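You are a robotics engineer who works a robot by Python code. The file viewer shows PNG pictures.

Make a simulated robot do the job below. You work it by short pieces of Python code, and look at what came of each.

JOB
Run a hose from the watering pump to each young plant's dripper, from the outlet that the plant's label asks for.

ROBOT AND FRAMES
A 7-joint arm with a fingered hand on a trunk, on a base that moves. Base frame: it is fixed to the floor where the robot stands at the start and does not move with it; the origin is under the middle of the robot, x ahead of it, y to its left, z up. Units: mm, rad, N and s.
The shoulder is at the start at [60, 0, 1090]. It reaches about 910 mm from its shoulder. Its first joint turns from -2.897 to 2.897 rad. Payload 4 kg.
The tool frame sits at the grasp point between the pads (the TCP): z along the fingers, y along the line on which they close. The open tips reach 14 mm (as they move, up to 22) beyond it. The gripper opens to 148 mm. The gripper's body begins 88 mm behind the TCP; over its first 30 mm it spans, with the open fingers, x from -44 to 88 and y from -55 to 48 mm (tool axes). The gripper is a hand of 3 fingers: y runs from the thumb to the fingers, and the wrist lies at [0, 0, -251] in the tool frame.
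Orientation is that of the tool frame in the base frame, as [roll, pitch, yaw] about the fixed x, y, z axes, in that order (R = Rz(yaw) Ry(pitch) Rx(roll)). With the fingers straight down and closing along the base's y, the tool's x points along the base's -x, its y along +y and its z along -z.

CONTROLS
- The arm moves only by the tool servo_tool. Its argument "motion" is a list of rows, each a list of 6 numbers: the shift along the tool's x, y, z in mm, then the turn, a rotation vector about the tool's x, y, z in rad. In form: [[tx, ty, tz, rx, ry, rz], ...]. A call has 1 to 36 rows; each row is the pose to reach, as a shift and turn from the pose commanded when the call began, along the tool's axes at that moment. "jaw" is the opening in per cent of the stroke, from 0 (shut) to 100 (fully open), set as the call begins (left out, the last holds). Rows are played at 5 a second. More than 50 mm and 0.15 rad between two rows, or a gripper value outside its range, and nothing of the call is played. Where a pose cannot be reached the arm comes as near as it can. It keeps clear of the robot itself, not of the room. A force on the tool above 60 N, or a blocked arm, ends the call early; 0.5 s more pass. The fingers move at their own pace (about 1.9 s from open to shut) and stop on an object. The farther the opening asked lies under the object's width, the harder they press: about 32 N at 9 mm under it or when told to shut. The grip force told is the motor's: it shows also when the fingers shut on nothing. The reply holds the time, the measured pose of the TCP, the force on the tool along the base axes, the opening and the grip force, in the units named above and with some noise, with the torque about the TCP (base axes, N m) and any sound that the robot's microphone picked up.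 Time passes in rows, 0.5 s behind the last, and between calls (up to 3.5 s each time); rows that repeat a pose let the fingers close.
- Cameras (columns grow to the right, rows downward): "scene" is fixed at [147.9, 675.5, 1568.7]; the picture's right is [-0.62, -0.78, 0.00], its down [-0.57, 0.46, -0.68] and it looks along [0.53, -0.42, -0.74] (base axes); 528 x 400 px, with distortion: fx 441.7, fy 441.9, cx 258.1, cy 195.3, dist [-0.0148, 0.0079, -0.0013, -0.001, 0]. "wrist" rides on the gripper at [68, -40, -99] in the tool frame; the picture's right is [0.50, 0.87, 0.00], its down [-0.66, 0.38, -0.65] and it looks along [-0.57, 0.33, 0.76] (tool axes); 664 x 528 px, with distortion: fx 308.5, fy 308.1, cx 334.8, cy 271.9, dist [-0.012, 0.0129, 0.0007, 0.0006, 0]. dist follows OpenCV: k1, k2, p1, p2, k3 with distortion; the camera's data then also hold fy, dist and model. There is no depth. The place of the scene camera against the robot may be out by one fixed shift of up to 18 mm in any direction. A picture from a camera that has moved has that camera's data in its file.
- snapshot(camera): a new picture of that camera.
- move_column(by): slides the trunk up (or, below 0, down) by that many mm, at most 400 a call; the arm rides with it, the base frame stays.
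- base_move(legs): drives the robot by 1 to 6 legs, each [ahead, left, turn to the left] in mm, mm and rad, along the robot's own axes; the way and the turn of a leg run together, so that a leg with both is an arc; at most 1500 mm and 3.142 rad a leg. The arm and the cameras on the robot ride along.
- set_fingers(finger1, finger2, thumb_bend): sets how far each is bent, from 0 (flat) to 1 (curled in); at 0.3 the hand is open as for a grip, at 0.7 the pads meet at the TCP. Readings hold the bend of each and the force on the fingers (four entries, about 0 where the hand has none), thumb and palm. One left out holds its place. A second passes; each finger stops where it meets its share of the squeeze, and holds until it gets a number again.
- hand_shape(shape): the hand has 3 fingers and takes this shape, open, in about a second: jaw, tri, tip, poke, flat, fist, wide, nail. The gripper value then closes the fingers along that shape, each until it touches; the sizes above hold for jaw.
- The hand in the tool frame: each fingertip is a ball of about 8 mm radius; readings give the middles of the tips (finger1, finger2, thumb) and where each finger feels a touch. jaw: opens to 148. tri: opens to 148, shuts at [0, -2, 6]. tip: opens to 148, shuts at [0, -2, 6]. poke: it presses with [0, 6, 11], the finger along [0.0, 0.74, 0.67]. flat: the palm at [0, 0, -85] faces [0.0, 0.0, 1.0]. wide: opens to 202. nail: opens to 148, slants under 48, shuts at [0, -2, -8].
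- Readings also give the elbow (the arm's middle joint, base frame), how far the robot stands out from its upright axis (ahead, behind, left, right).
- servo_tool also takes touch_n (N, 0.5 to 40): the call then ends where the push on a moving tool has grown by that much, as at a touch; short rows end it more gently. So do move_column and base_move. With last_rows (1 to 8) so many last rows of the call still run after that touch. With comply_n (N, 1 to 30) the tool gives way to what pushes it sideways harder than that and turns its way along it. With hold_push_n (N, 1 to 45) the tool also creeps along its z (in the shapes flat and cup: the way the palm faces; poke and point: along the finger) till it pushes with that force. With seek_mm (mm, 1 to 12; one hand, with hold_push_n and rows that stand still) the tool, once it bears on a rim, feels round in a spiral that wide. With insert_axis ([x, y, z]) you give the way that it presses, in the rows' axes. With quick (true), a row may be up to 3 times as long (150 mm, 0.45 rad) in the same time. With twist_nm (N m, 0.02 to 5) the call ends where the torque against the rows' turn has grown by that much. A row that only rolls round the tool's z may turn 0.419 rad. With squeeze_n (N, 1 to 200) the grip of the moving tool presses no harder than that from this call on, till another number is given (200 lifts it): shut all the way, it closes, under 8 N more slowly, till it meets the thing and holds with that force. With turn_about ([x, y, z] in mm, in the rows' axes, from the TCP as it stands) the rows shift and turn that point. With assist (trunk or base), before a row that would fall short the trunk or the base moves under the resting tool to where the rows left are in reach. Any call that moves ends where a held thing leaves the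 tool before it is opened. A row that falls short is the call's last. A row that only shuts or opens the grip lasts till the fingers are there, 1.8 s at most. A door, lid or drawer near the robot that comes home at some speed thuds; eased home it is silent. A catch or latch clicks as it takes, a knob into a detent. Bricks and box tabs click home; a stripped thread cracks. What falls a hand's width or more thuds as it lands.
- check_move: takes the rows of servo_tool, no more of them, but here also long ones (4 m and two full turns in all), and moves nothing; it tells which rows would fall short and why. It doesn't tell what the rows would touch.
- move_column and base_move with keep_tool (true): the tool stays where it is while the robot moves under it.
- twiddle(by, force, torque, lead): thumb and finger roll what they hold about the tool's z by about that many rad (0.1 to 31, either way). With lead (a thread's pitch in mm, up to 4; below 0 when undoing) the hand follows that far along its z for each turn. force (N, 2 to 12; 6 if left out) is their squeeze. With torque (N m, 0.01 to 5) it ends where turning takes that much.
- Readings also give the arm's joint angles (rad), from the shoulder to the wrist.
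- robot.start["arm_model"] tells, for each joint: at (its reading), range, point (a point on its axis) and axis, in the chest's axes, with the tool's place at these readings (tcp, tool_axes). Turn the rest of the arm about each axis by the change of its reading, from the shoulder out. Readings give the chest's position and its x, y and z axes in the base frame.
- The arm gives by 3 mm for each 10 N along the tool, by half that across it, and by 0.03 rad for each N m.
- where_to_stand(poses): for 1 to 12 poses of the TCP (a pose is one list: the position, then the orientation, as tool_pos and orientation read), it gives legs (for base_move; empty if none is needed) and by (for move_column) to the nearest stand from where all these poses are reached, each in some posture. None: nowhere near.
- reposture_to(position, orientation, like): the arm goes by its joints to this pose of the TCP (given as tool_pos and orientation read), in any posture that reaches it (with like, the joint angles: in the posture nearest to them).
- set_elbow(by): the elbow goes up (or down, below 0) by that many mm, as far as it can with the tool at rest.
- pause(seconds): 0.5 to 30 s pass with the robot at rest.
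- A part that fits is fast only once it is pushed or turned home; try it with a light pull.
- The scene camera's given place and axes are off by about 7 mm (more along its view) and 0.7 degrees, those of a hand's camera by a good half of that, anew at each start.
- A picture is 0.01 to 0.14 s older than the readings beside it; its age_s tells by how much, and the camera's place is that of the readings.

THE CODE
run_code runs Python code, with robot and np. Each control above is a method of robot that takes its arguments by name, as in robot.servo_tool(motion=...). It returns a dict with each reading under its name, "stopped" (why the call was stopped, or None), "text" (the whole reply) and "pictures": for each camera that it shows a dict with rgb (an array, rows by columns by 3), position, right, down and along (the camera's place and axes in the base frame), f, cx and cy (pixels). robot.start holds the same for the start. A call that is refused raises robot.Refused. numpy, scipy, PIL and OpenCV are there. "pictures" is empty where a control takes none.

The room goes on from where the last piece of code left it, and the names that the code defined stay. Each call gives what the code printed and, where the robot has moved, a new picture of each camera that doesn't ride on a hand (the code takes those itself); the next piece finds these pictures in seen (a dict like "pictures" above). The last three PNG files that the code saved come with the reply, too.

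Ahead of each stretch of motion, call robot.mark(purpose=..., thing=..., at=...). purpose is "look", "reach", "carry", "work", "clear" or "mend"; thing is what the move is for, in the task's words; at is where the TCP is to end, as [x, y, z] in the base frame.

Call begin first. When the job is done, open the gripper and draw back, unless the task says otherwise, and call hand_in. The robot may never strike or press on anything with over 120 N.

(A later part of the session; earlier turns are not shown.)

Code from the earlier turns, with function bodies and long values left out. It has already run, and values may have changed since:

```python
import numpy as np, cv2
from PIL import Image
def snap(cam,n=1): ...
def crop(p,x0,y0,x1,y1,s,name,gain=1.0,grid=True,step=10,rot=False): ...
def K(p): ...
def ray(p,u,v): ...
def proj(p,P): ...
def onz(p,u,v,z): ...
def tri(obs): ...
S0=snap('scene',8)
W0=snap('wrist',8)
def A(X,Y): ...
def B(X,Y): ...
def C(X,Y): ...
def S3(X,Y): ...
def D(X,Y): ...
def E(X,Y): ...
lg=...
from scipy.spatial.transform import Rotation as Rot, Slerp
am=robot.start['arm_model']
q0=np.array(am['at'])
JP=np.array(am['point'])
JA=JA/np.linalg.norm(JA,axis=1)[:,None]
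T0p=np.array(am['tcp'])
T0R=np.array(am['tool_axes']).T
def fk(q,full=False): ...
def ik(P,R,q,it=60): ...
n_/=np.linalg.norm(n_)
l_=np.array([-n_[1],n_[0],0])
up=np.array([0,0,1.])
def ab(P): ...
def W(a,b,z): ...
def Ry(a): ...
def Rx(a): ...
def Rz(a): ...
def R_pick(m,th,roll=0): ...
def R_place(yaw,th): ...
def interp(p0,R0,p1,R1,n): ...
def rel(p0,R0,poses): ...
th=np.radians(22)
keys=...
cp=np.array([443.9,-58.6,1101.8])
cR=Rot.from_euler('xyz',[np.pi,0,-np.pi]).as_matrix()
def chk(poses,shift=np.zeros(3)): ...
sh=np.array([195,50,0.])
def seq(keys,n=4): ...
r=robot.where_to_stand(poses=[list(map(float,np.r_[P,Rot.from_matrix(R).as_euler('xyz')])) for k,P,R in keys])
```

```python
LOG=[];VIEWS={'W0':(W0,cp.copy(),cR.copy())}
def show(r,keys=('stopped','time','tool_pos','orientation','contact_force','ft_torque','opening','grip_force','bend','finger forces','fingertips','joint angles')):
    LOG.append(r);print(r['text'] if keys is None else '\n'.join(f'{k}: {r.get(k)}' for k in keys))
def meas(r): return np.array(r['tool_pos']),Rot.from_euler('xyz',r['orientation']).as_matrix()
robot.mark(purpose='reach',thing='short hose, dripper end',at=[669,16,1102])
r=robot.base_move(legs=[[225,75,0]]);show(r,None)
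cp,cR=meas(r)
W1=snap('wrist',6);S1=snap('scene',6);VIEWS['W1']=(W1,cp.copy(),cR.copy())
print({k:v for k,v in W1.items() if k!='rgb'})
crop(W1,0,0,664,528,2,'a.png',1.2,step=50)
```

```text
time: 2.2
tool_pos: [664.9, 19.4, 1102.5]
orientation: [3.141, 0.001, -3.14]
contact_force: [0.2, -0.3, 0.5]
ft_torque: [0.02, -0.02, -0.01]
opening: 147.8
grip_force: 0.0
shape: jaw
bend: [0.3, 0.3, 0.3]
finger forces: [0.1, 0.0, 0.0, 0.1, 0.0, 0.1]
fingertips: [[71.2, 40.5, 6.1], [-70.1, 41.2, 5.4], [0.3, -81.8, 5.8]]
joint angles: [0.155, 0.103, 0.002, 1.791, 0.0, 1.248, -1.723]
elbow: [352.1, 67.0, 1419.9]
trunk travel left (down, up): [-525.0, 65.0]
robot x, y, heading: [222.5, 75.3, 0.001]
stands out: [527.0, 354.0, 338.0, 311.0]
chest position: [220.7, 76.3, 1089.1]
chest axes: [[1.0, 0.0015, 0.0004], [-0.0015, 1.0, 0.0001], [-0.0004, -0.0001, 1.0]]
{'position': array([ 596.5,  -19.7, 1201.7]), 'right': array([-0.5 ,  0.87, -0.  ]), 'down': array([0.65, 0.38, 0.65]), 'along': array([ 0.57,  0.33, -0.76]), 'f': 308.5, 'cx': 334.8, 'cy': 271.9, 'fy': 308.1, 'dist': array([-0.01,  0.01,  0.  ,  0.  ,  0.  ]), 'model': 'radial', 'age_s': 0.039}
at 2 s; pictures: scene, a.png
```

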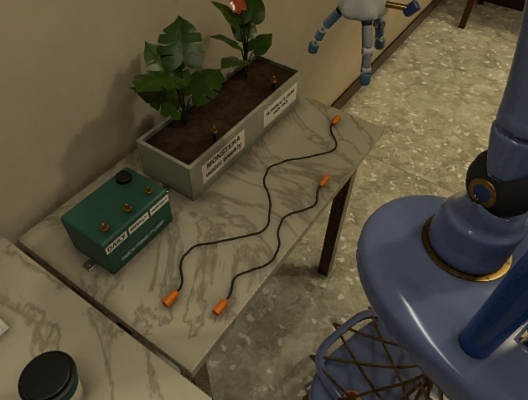

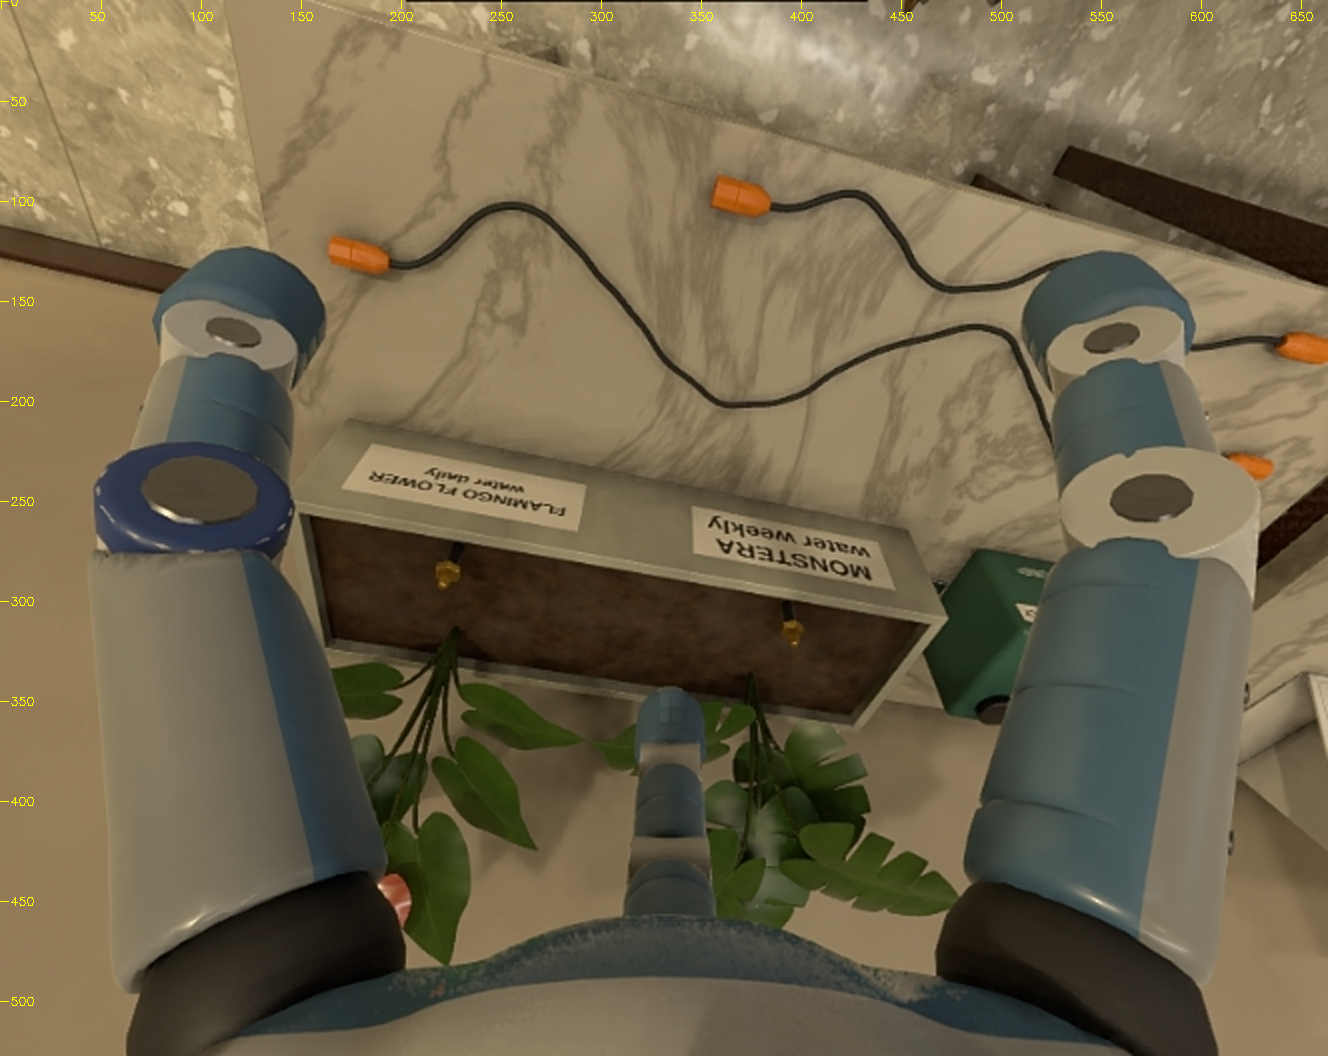

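```python
def orange(p):
    im=p['rgb'].astype(float);R,G,Bc=im[...,0],im[...,1],im[...,2]
    return (R-G)/(R+20)
def blobs(p,thr=.3,amin=30):
    o=orange(p);im=p['rgb'].astype(int)
    m=((o>thr)&(im[...,0]>95)).astype(np.uint8)
    n,lab,st,c=cv2.connectedComponentsWithStats(m)
    return [(c[i].round(2),int(st[i,4])) for i in range(1,n) if st[i,4]>amin]
print(blobs(W0));print(blobs(W1));print(blobs(S0))
crop(W1,340,75,410,120,14,'a.png',1.2)
crop(W1,370,290,420,335,16,'b.png',1.3)
crop(W0,335,370,385,410,16,'c.png',1.3)
```

```text
[(array([334.39, 246.32]), 200), (array([195.99, 261.59]), 190)]
[(array([369.81,  97.93]), 426), (array([177.81, 127.01]), 395), (array([652.64, 173.82]), 305), (array([626.75, 232.37]), 175), (array([197.47, 444.62]), 137)]
[(array([238.22,   4.64]), 108), (array([336.02, 118.85]), 53), (array([324.04, 180.02]), 80), (array([170.41, 297.36]), 140), (array([220.25, 305.7 ]), 126)]
at 2 s; pictures: a.png, b.png, c.png
```

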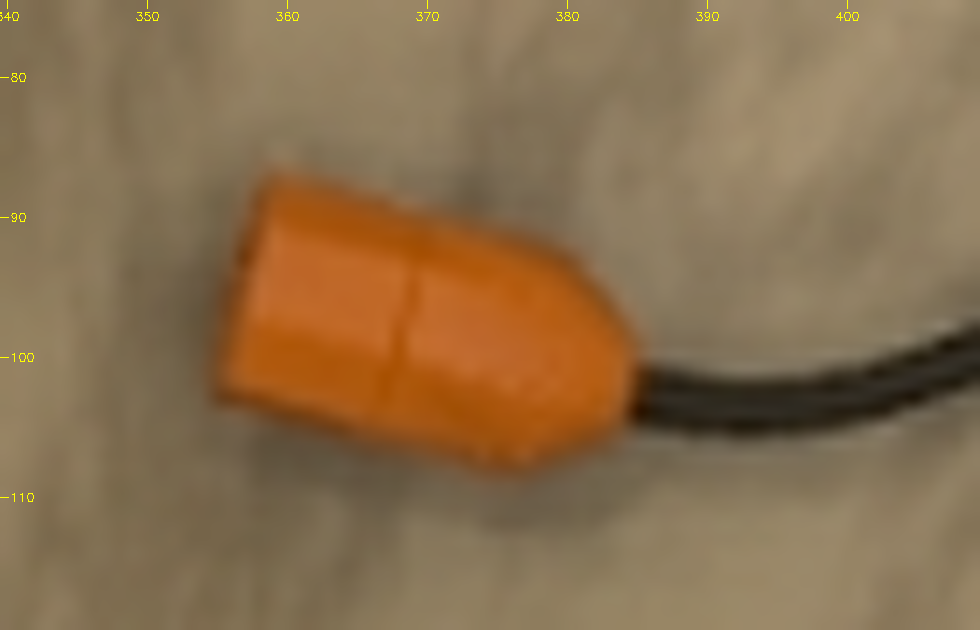

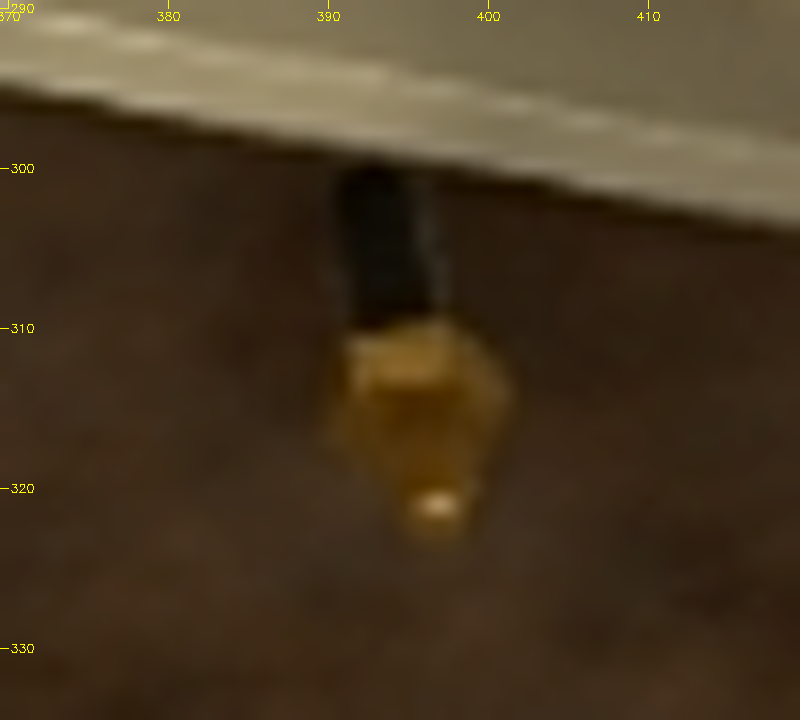

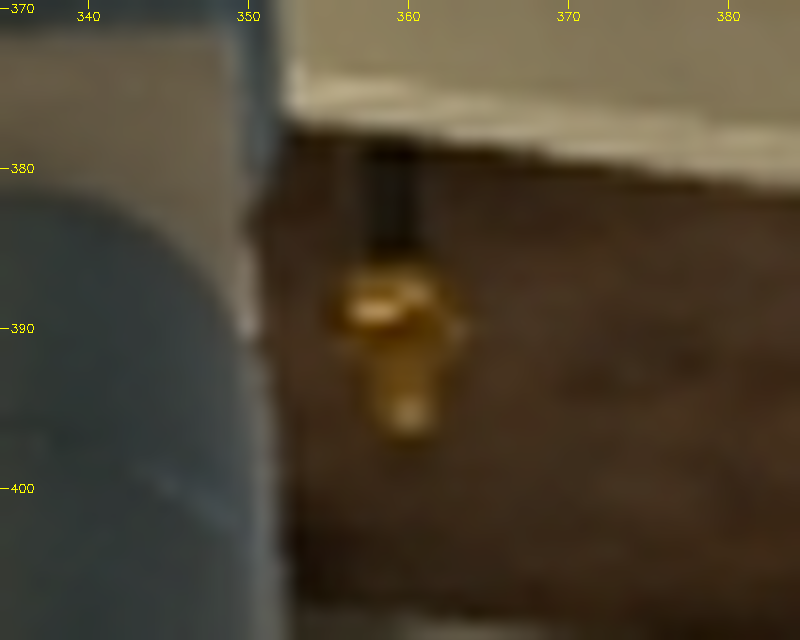

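```python
print(tri([(W0,334.39,246.32),(W1,369.81,97.93)]),tri([(W0,195.99,261.59),(W1,177.81,127.01)]),tri([(W0,359.3,389),(W1,395.5,314.5)]))
def ease(n):
    s=np.arange(1,n+1)/n
    return 0.5*(3*s**2-2*s**3)+0.5*s
def path(p0,R0,p1,R1,via=(),vmax=40,wmax=.125,nmin=2):
    """smooth Bezier through control points via; geodesic turn"""
    from math import comb
    Cp=[p0,*via,p1];d=len(Cp)-1
    rv=Rot.from_matrix(R0.T@R1).as_rotvec()
    for n in range(nmin,37):
        s=ease(n)
        P=[sum(comb(d,i)*t**i*(1-t)**(d-i)*Cp[i] for i in range(d+1)) for t in s]
        if np.linalg.norm(np.diff([p0]+P,axis=0),axis=1).max()<=vmax and np.diff(np.r_[0,s]).max()*np.linalg.norm(rv)<=wmax:break
    return [(p,R0@Rot.from_rotvec(rv*t).as_matrix()) for p,t in zip(P,s)]
def run(poses,full=False,**kw):
    global cp,cR,last
    r=robot.servo_tool(motion=rel(cp,cR,poses),**kw);last=r
    if r['stopped'] or any(k in kw for k in('hold_push_n','comply_n')): cp,cR=meas(r)
    else: cp,cR=poses[-1][0].copy(),poses[-1][1].copy()
    LOG.append(r)
    print('\n'.join(l for l in r['text'].split('\n') if full or not l.startswith(('elbow','trunk travel','robot x','stands out','chest','shape'))))
    mp,mR=meas(r);print('meas-cmd',mp-cp,np.degrees(Rot.from_matrix(mR@cR.T).as_rotvec()))
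    return r
def view(name,n=4):
    w=snap('wrist',n);VIEWS[name]=(w,*meas(last));return w
cS=np.array([646.5,58.5,770.])
Rg=R_pick(-l_,np.radians(22))
hov=cS+np.array([0,0,95.])-Rg@np.array([0,-12.5,9])
ps=path(cp,cR,hov,Rg);print(len(ps),hov)
print(robot.check_move(motion=rel(cp,cR,ps))['text'])
robot.mark(purpose='reach',thing='short hose, dripper end',at=list(map(float,hov)))
r=run(ps,jaw=48)
W2=view('W2');S2=snap('scene',4)
crop(W2,0,0,664,528,2,'a.png',1.2,step=50)
```

```text
(array([650.41,  60.21, 765.84]), [1.6, 1.6]) (array([ 808.7 , -142.08,  762.4 ]), [1.0, 1.0]) (array([863.32, 241.4 , 882.77]), [1.9, 1.9])
19 [633.56  58.14 873.34]
every row is in reach
fingertips at the last pose, as now bent (base frame): [[614.0, -20.0, 894.0], [577.0, 106.0, 841.0], [713.0, 79.0, 868.0]]
time: 6.6
tool_pos: [632.1, 58.2, 873.0]
orientation: [3.137, -0.38, -1.281]
contact_force: [0.5, -0.1, 0.0]
ft_torque: [-0.03, 0.01, 0.02]
opening: 70.6
grip_force: 0.1
bend: [0.51, 0.51, 0.51]
finger forces: [0.0, 0.0, 0.1, 0.0, 0.1, 0.0]
fingertips: [[36.7, 20.8, 6.5], [-37.4, 21.3, 5.8], [-0.4, -42.7, 5.6]]
joint angles: [-0.082, 0.407, 0.145, 2.311, -0.871, 0.585, -2.442]
joints allow a turn about the tool's z of: [6.283, -0.698]
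meas-cmd [-1.46  0.06 -0.34] [ 0.15  0.3  -0.17]
at 7 s; pictures: scene, a.png
```

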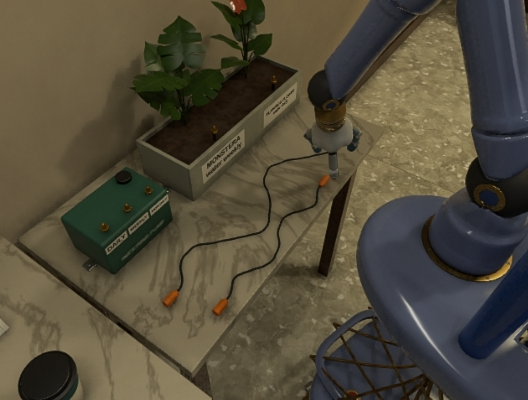

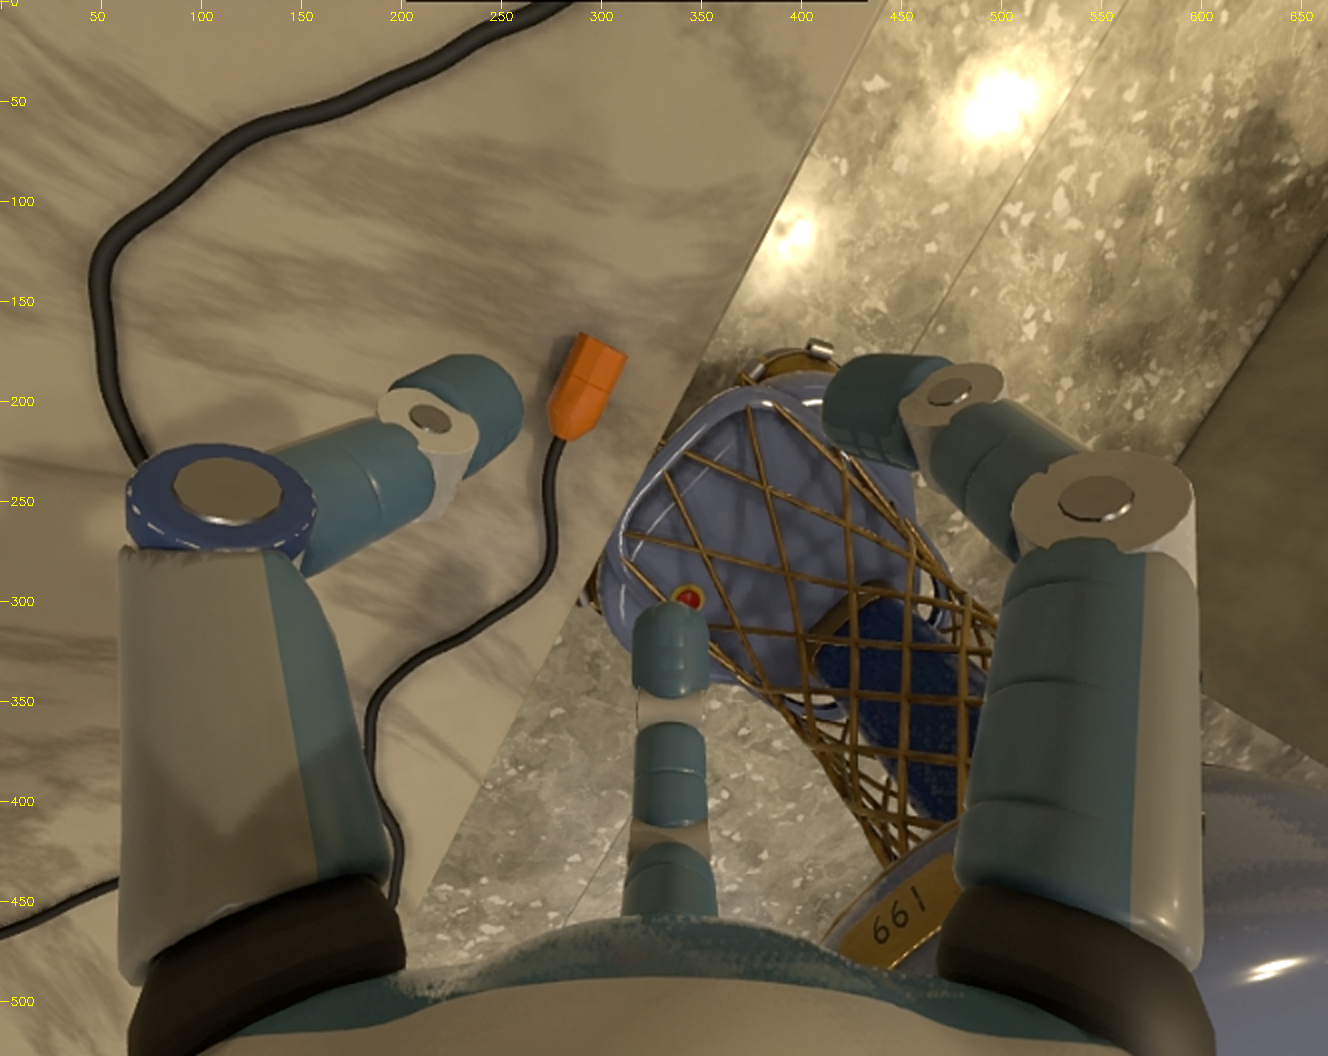

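```python
r=robot.set_fingers(finger1=0.685,finger2=0.685);last=r;show(r)
W3=view('W3');S3_=snap('scene',6)
crop(W3,0,0,664,528,2,'a.png',1.2,step=50)
crop(W3,240,140,420,320,6,'b.png',1.2,step=10)
crop(S3_,290,90,390,200,9,'c.png',1.3,step=10)
```

```text
stopped: None
time: 7.7
tool_pos: [632.3, 58.2, 873.2]
orientation: [3.139, -0.38, -1.281]
contact_force: [-0.3, -1.1, 0.7]
ft_torque: [-0.01, -0.01, 0.02]
opening: 35.4
grip_force: 0.1
bend: [0.68, 0.68, 0.51]
finger forces: [0.1, 0.0, 0.1, 0.0, 0.1, 0.0]
fingertips: [[10.5, 6.6, 6.1], [-10.6, 5.8, 6.2], [-0.4, -42.7, 5.6]]
joint angles: [-0.082, 0.407, 0.145, 2.309, -0.869, 0.585, -2.442]
at 8 s; pictures: scene, a.png, b.png, c.png
```

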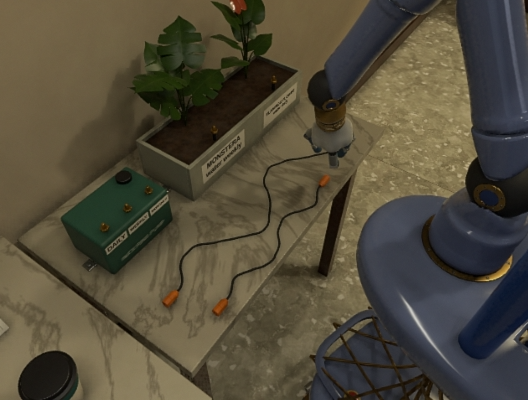

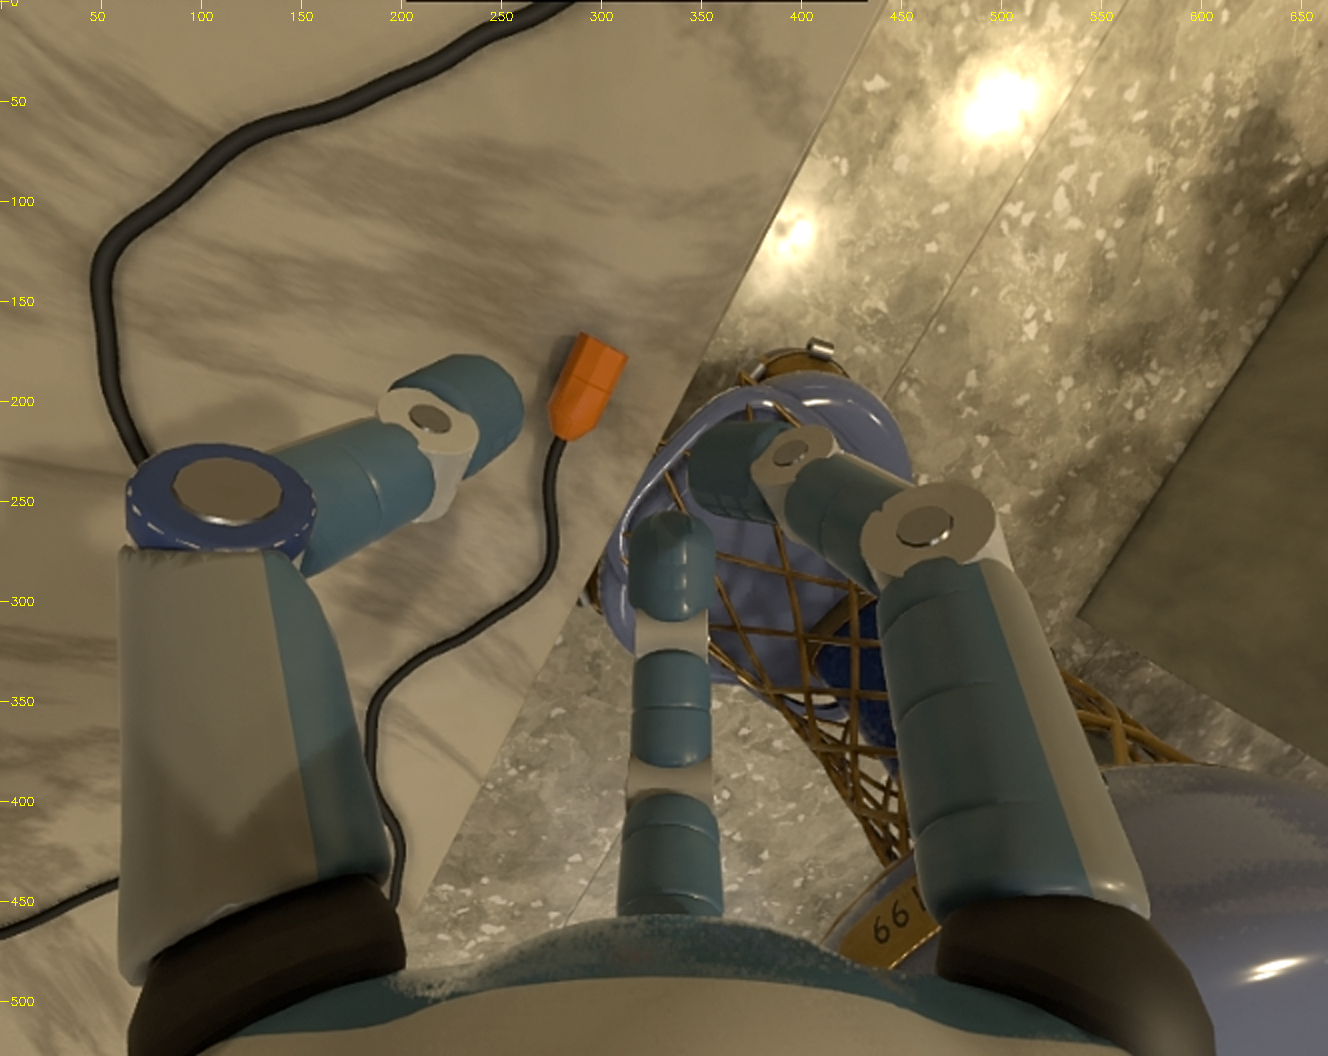

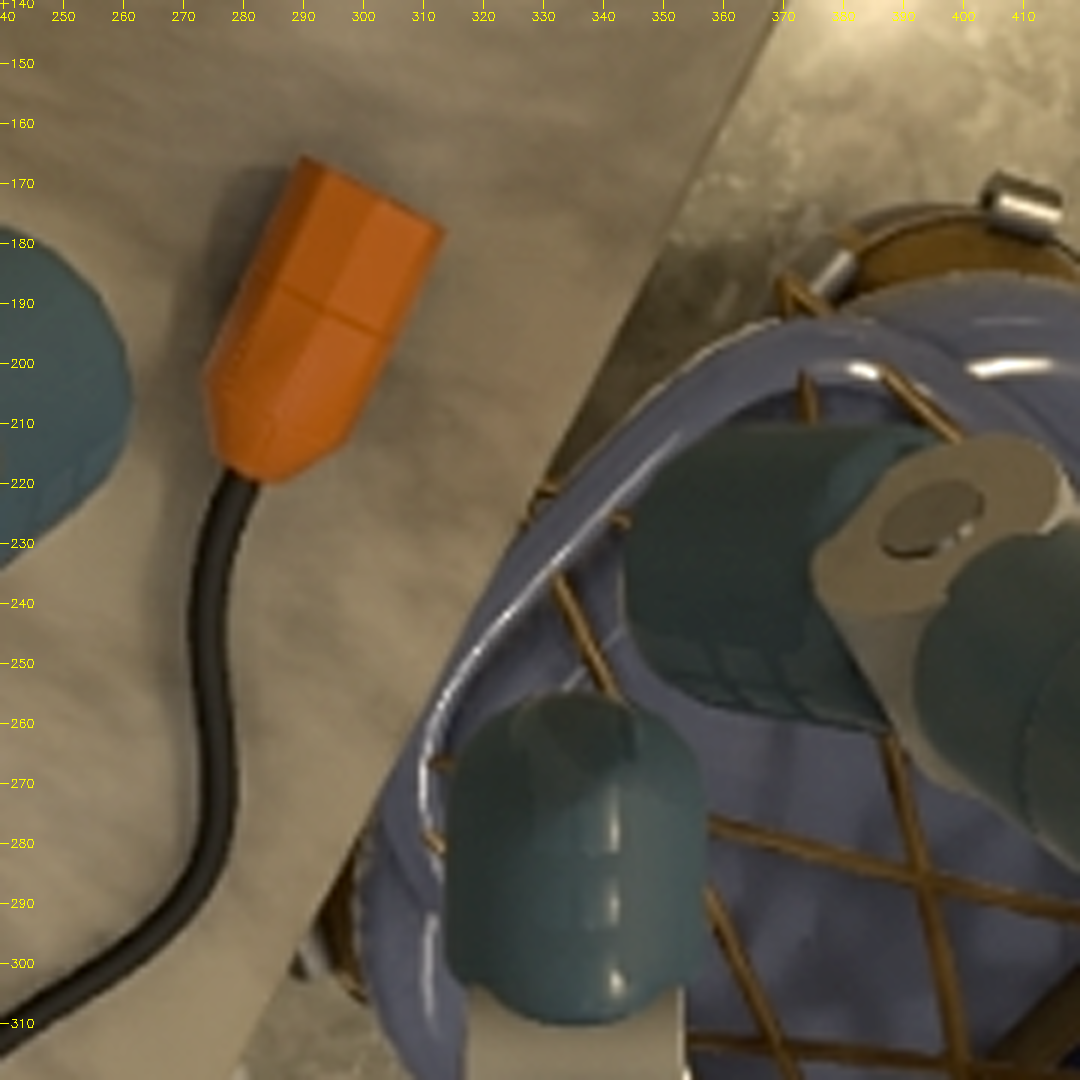

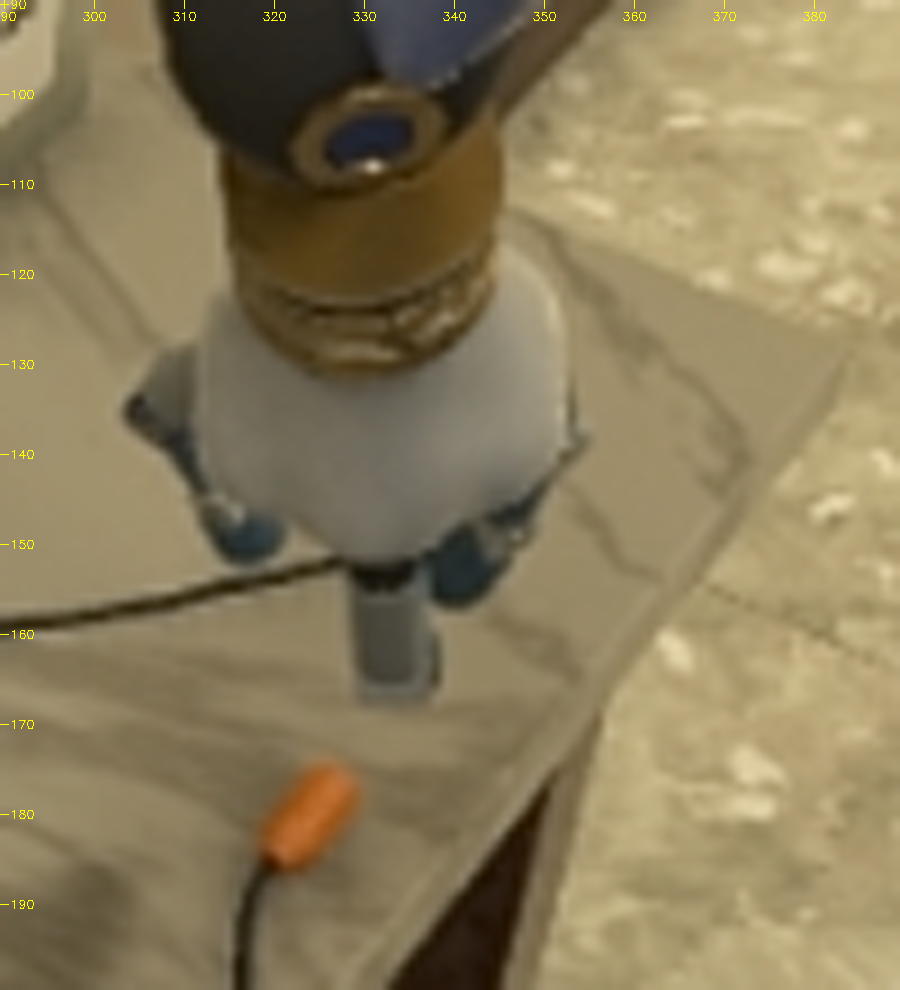

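```python
from scipy.optimize import least_squares
def ortho(p,z,a0=590,a1=900,b0=-460,b1=440,res=1.):
    aa,bb=np.meshgrid(np.arange(a0,a1,res),np.arange(b0,b1,res),indexing='ij')
    P=aa[...,None]*n_+bb[...,None]*l_+z*up
    Q=P.reshape(-1,3)-p['position'];zc=Q@p['along'];x=Q@p['right']/zc;y=Q@p['down']/zc
    k1,k2,p1,p2,k3=p['dist'];r2=x*x+y*y;f=1+k1*r2+k2*r2*r2
    u=p['f']*(x*f+2*p1*x*y+p2*(r2+2*x*x))+p['cx'];v=p['fy']*(y*f+p1*(r2+2*y*y)+2*p2*x*y)+p['cy']
    u[(zc<10)|(r2>2.2)]=-99
    return cv2.remap(p['rgb'],u.reshape(aa.shape).astype('f4'),v.reshape(aa.shape).astype('f4'),cv2.INTER_CUBIC)
O={k:ortho(p,758) for k,p in dict(W0=W0,W1=W1,W3=W3,S0=S0).items()}
Image.fromarray(np.vstack(list(O.values()))).resize((1350,1860)).save('a.png')
```

```text
at 8 s; pictures: a.png
```

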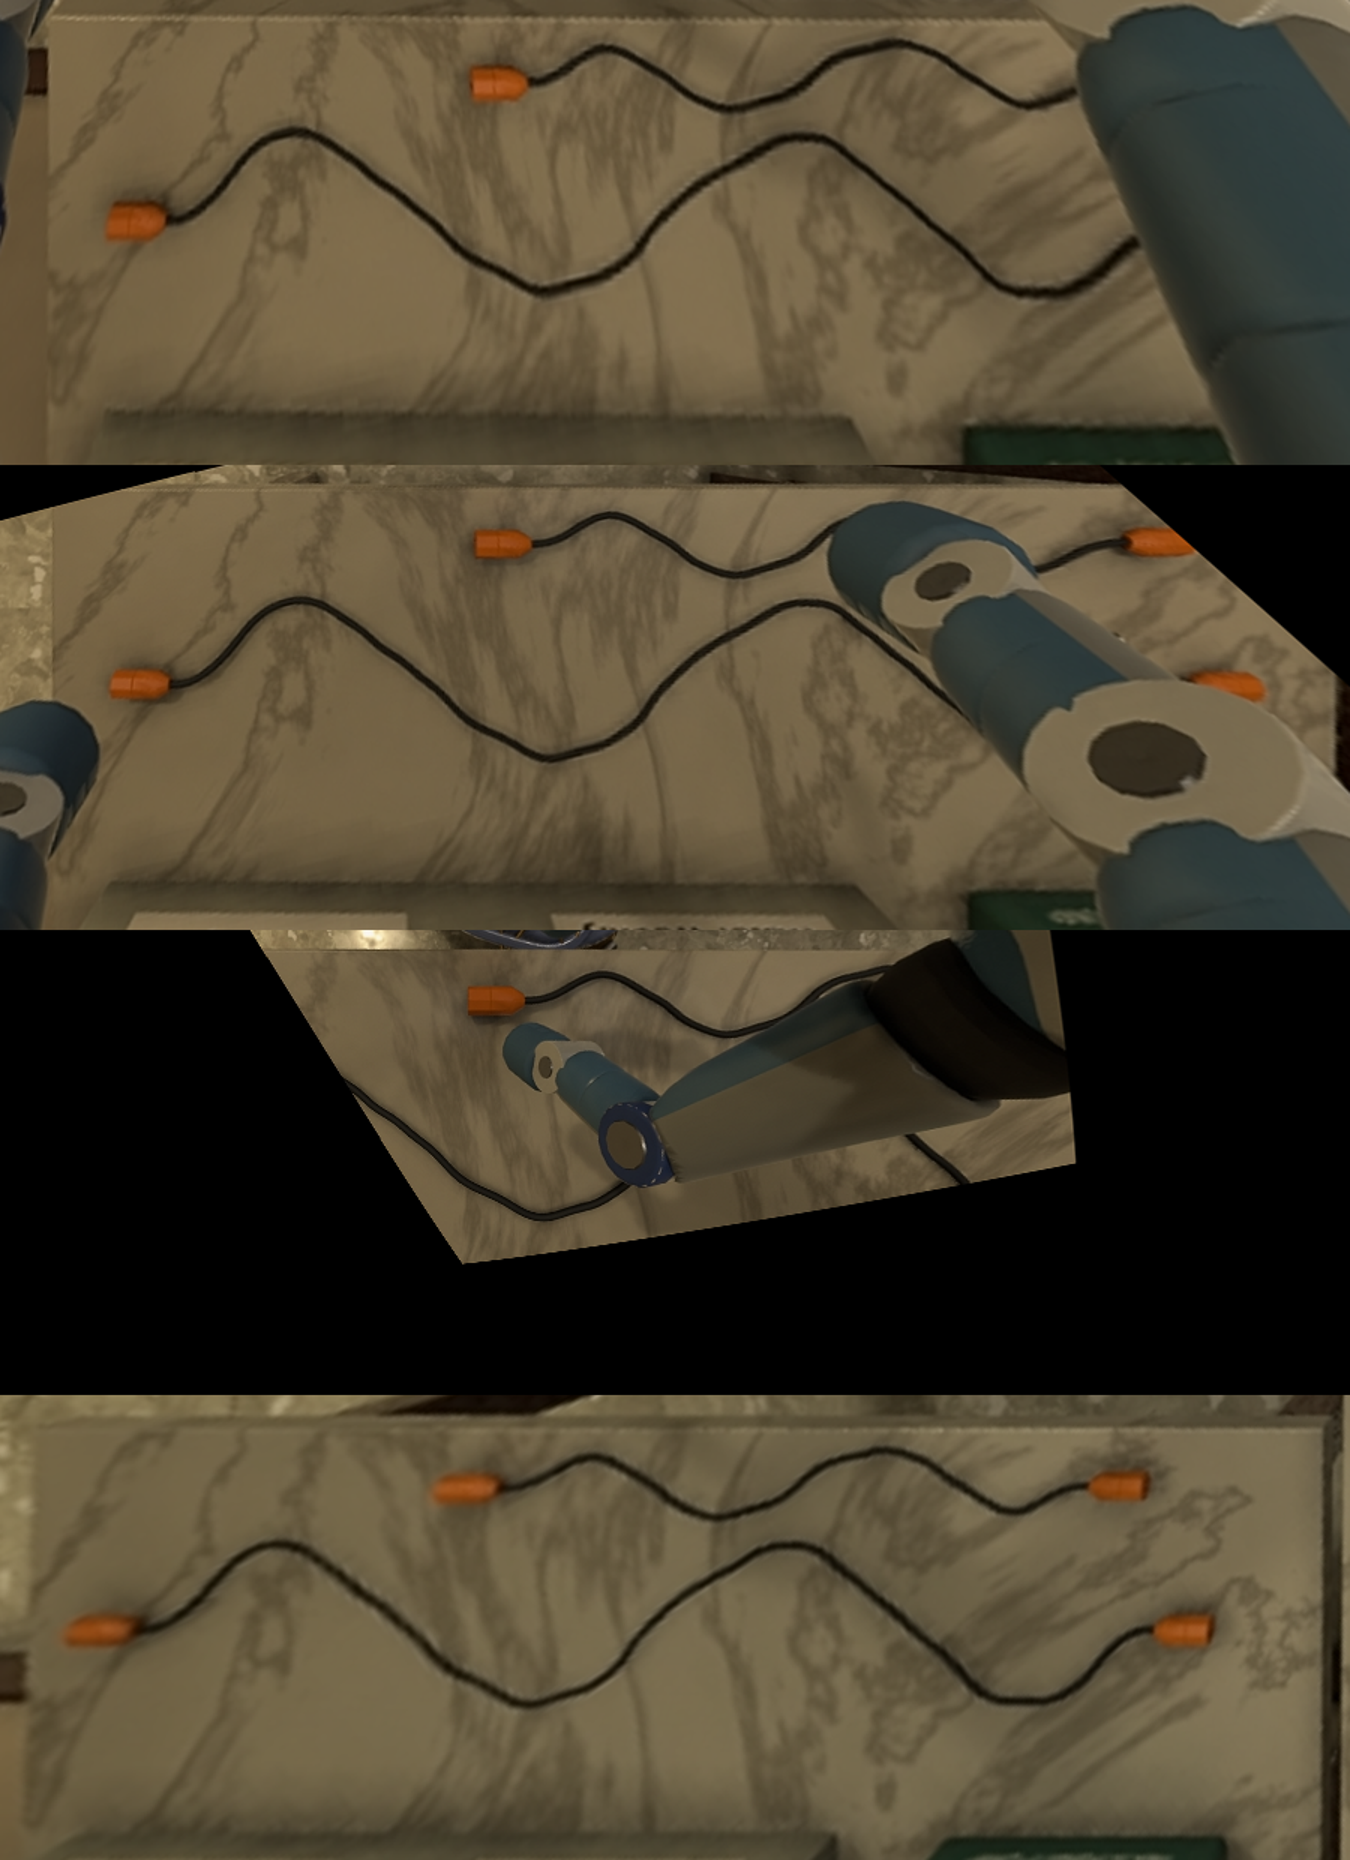

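```python
def gray(o):
    g=np.log(o.astype('f4').mean(2)+5);return g-cv2.GaussianBlur(g,(0,0),6)
def valid(o):
    f=o.astype(float);r,g,b=f[...,0],f[...,1],f[...,2]
    m=(r>55)&(r>g)&(g>b)&((r-g)/(r+1)<.25)
    return cv2.erode(m.astype(np.uint8),np.ones((5,5)))>0
def match(oa,ob,h=16,s=20,step=16,thr=.7,blur=1.0):
    ga,gb=cv2.GaussianBlur(gray(oa),(0,0),blur),cv2.GaussianBlur(gray(ob),(0,0),blur);va,vb=valid(oa),valid(ob);out=[]
    for i in range(h+22,oa.shape[0]-h-45,step):
        for j in range(h+s+20,oa.shape[1]-h-s,step):
            if va[i-h:i+h+1,j-h:j+h+1].mean()<.99:continue
            t=ga[i-h:i+h+1,j-h:j+h+1]
            gx,gy=np.gradient(t);ev=np.linalg.eigvalsh([[ (gx*gx).mean(),(gx*gy).mean()],[(gx*gy).mean(),(gy*gy).mean()]])
            if ev[0]<1.5e-5:continue
            c=cv2.matchTemplate(gb[i-h-s:i+h+s+1,j-h-s:j+h+s+1],t,cv2.TM_CCOEFF_NORMED)
            y,x=np.unravel_index(c.argmax(),c.shape)
            if c[y,x]<thr or min(x,y)<1 or max(x,y)>2*s-1:continue
            if vb[i+y-s-h:i+y-s+h+1,j+x-s-h:j+x-s+h+1].mean()<.97:continue
            dy=.5*(c[y-1,x]-c[y+1,x])/(c[y-1,x]-2*c[y,x]+c[y+1,x]);dx=.5*(c[y,x-1]-c[y,x+1])/(c[y,x-1]-2*c[y,x]+c[y,x+1])
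            out.append((i,j,i+y-s+dy,j+x-s+dx))
    return np.array(out)
PIC=dict(W0=W0,W1=W1,W3=W3,S0=S0)
MAT=[]
def addmatch(a,b,**kw):
    m=match(O[a],O[b],**kw)
    if len(m)==0: print(a,b,'none');return
    print(a,b,len(m),np.median(m[:,2:]-m[:,:2],0),np.std(m[:,2:]-m[:,:2],0))
    Pa=np.array([W(590+i,-460+j,758) for i,j in m[:,:2]]);Pb=np.array([W(590+i,-460+j,758) for i,j in m[:,2:]])
    MAT.append((a,b,np.atleast_2d(proj(PIC[a],Pa)),np.atleast_2d(proj(PIC[b],Pb))))
addmatch('W1','W0');addmatch('W1','W3',h=12,step=8);addmatch('W1','S0');addmatch('W0','S0')
def toolcam(name):
    w,p,R=VIEWS[name];q=dict(w);q['position']=R.T@(w['position']-p)
    for k in('right','down','along'):q[k]=R.T@w[k]
    return q
tc=toolcam('W3');print({k:v for k,v in tc.items() if k!='rgb'})
def ballpts(c,cam,r=8):
    d=c-cam['position'];d/=np.linalg.norm(d);e1=np.cross(d,[0,0,1.]);e1/=np.linalg.norm(e1);e2=np.cross(d,e1)
    t=np.linspace(0,2*np.pi,48);return c+r*(np.cos(t)[:,None]*e1+np.sin(t)[:,None]*e2)
def draw(im,cam,P,x0,y0,s,col=(0,255,0),dots=True):
    uv=np.atleast_2d(proj(cam,P));uv=((uv-[x0,y0]+.5)*s).round().astype(int)
    if dots:
        for u in uv:cv2.circle(im,(int(u[0]),int(u[1])),1,col,-1)
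    else: cv2.polylines(im,[uv],False,col,1)
im=crop(W3,180,150,440,330,5,None,1.3)
for c in last['fingertips']:draw(im,tc,ballpts(np.array(c),tc),180,150,5)
Image.fromarray(im).save('a.png')
im=crop(W0,40,100,640,400,2,None,1.3,step=50)
for c in robot.start['fingertips']:draw(im,tc,ballpts(np.array(c),tc),40,100,2)
Image.fromarray(im).save('b.png')
```

```text
W1 W0 205 [-2.44 -3.06] [0.96 0.67]
W1 W3 183 [-3.39 -4.15] [2.8  1.96]
W1 S0 213 [  9.35 -11.09] [1.46 1.86]
W0 S0 227 [11.62 -7.74] [2.33 2.27]
{'position': array([ 68.36, -39.82, -99.65]), 'right': array([ 0.5 ,  0.87, -0.  ]), 'down': array([-0.65,  0.38, -0.65]), 'along': array([-0.57,  0.33,  0.76]), 'f': 308.5, 'cx': 334.8, 'cy': 271.9, 'fy': 308.1, 'dist': array([-0.01,  0.01,  0.  ,  0.  ,  0.  ]), 'model': 'radial', 'age_s': 0.038}
at 8 s; pictures: a.png, b.png
```

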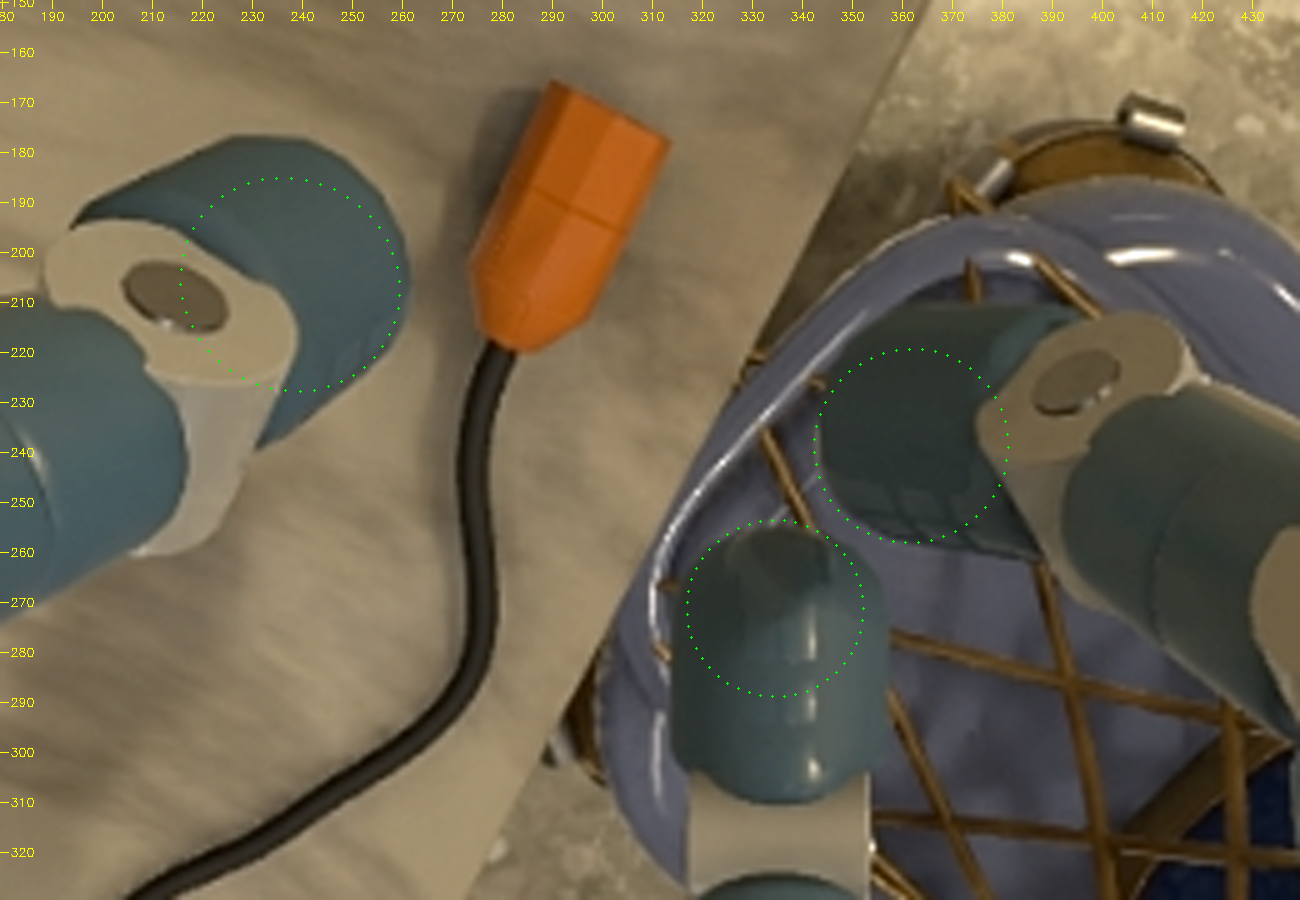

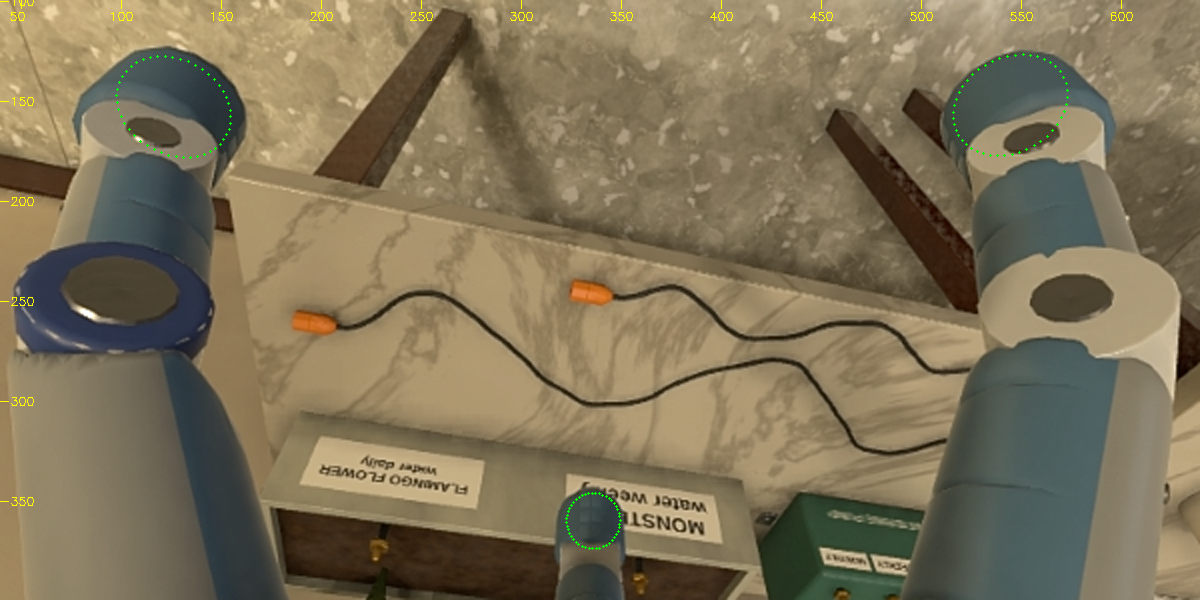

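```python
def corr(p,d):
    """d: shift (3) and turn (3) in the camera's own axes"""
    M=np.stack([p['right'],p['down'],p['along']],1);U,_,Vt=np.linalg.svd(M);M=U@Vt
    q=dict(p);q['position']=p['position']+M@d[:3];M=M@Rot.from_rotvec(d[3:]).as_matrix()
    q['right'],q['down'],q['along']=M.T;return q
def rays(p,uv):
    xy=cv2.undistortPoints(np.array(uv,float).reshape(-1,1,2),K(p),np.array(p['dist'],float))[:,0]
    return xy[:,:1]*p['right']+xy[:,1:]*p['down']+p['along']
def hit(p,uv,z):
    d=rays(p,uv);return p['position']+d*((z-p['position'][2])/d[:,2:])
# finger symmetry: mirrored discs on thumb / finger1 at the same bend
SYM=[((116.3,165.5),(555.3,168.3)),((113.5,244),(575.5,248.7)),((214.5,208.8),(474.5,195.3)),((113.5,244.3),(547.7,248.7))]
def cams(x,names):
    out={'S0':corr(S0,x[6:12])}
    for i,k in enumerate(names): out[k]=corr(corr(PIC[k],x[13+6*i:19+6*i]),x[:6])
    return out
def resid(x,names):
    c=cams(x,names);res=[]
    for a,b,ua,ub in MAT:
        d=(hit(c[a],ua,x[12])-hit(c[b],ub,x[12]))[:,:2]
        res.append(d.ravel()/0.6*np.sqrt(40/len(d)))
    res+= [x[:3]/2.0,x[3:6]/.005,x[6:9]/10,x[9:12]/.012]
    for i,k in enumerate(names): res+=[x[13+6*i:16+6*i]/(1.5 if k=='W0' else .5),x[16+6*i:19+6*i]/.0015]
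    # fingertip silhouettes say: no more than ~0.6 mm lateral error at the TCP
    t=corr(tc,x[:6]);res.append((proj(t,np.array([0,0,6.]))-proj(tc,np.array([0,0,6.]))-[0.8,0])/1.5)
    return np.concatenate(res)
names=['W0','W1','W3'];x0=np.zeros(13+6*3);x0[12]=758
sol=least_squares(resid,x0,args=(names,),loss='soft_l1',x_scale='jac');X=sol.x
sd=np.sqrt(np.diag(np.linalg.inv(sol.jac.T@sol.jac)))
print('wrist',X[:3],np.degrees(X[3:6]),sd[:3]);print('scene',X[6:9],np.degrees(X[9:12]));print('table',X[12],sd[12]);print(X[13:].reshape(-1,6)*[1,1,1,57,57,57])
c=cams(X,names)
for a,b,ua,ub in MAT: print(a,b,np.median(np.abs(hit(c[a],ua,X[12])-hit(c[b],ub,X[12])),0))
zt=X[12]
def F(X_,Y_): return (240+X_/6-.5,140+Y_/6-.5)
pts={'m1':(302,154),'m2':(447,230),'t1':(203,378),'t2':(348,442),'back':(245,474),'g1':(250,272),'g2':(395,342)}
Q={k:ab(onz(c['W3'],*F(*v),zt+9)) for k,v in pts.items()};print(Q)
print(tri([(c['W0'],334.39,246.32),(c['W1'],369.81,97.93),(c['W3'],*blobs(W3)[0][0]),(c['S0'],324.04,180.02)]),blobs(W3))
# finger joints: discs lie about 8.5 mm off the finger's plane
t=corr(tc,X[:6])
def onplane(cam,u,v,nrm,d):
    r_=ray(cam,u,v);return cam['position']+r_*(d-cam['position']@nrm)/(r_@nrm)
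e=np.array([np.cos(np.pi/6),.5,0]);nr=np.array([.5,-np.cos(np.pi/6),0])
for k,uv in dict(dip30=(555.3,168.3),pip30=(575.5,248.7),dip51=(474.5,195.3),pip51=(547.7,248.7),dip68=(394.7,226),pip68=(462,262)).items():
    P=onplane(t,*uv,nr,9);print(k,round(P@e,1),round(P[2],1))
```

```text
wrist [-0.24  0.33 -1.  ] [ 0.12 -0.16 -0.39] [0.63 0.65 1.37]
scene [-3.08 -3.67  5.35] [-0.68  0.46 -0.74]
table 758.1931341523253 1.7677727394733955
[[ 0.95  1.13  1.61 -0.05  0.03 -0.08]
 [-0.25 -0.38 -0.    0.06  0.01 -0.02]
 [-0.05  0.22 -0.19  0.01 -0.1   0.09]]
W1 W0 [0.11 0.09 0.  ]
W1 W3 [0.33 0.19 0.  ]
W1 S0 [0.22 0.15 0.  ]
W0 S0 [0.21 0.13 0.  ]
{'m1': array([ 648.82, -147.93,  767.19]), 'm2': array([ 630.24, -148.13,  767.19]), 't1': array([ 648.34, -119.83,  767.19]), 't2': array([ 629.75, -120.54,  767.19]), 'back': array([ 639.18, -111.58,  767.19]), 'g1': array([ 648.55, -133.36,  767.19]), 'g2': array([ 629.95, -133.78,  767.19])}
(array([649.06,  56.81, 771.09]), [0.2, 0.3, 0.3, 0.2]) [(array([293.89, 194.25]), 1065)]
dip30 75.5 -16.0
pip30 64.5 -46.6
dip51 54.6 -11.9
pip51 60.4 -43.8
dip68 28.2 -9.2
pip68 42.7 -37.9
at 8 s; pictures: none, as the robot has not moved
```

```python
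DW=X[:6].copy();DS=X[6:12].copy()
def cw(w): return corr(w,DW)
def cs(s): return corr(s,DS)
th=np.radians(22);roll=np.radians(-4.5)
Rg=R_pick(-l_,th,roll)
def grasp_tcp(axis_pt,R,zt,h=0.):
    """axis_pt: point of the connector's axis to lie between the pair; lowest ball h over the table"""
    tips=np.array([[10.5,6.2,6],[-10.5,6.2,6]]);mid=R@np.array([0,6.2,6])
    low=min((R@t_)[2] for t_ in tips)
    side=R[:,1].copy();side[2]=0;side/=np.linalg.norm(side)
    P=axis_pt+side*20.0-mid;P[2]=zt+8+h-low;return P
G=W(639.4,-131.2,0)
P1=grasp_tcp(G,Rg,759.5,9)
robot.mark(purpose='reach',thing='short hose, dripper end',at=list(map(float,grasp_tcp(G,Rg,759.5))))
r=run(path(cp,cR,P1,Rg,vmax=28))
W4=view('W4');S4=snap('scene',4)
im=crop(W4,200,150,440,330,5,None,1.3)
t=corr(toolcam('W4'),DW)
for c_ in last['fingertips']:draw(im,t,ballpts(np.array(c_),t),200,150,5)
Image.fromarray(im).save('a.png')
```

```text
time: 9.0
tool_pos: [636.5, 55.3, 786.0]
orientation: [3.061, -0.379, -1.249]
contact_force: [0.1, 0.4, 0.1]
ft_torque: [0.03, 0.01, -0.01]
opening: 35.2
grip_force: 0.0
bend: [0.68, 0.68, 0.51]
finger forces: [0.0, 0.1, 0.0, 0.0, 0.0, 0.1]
fingertips: [[9.7, 5.5, 5.5], [-10.6, 5.8, 6.2], [-0.4, -42.7, 5.6]]
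joint angles: [-0.155, 0.7, 0.054, 2.213, -1.033, 0.496, -2.264]
joints allow a turn about the tool's z of: [6.283, -0.873]
meas-cmd [-0.19 -0.83  0.52] [ 0.27 -0.14  0.03]
at 9 s; pictures: scene, a.png
```

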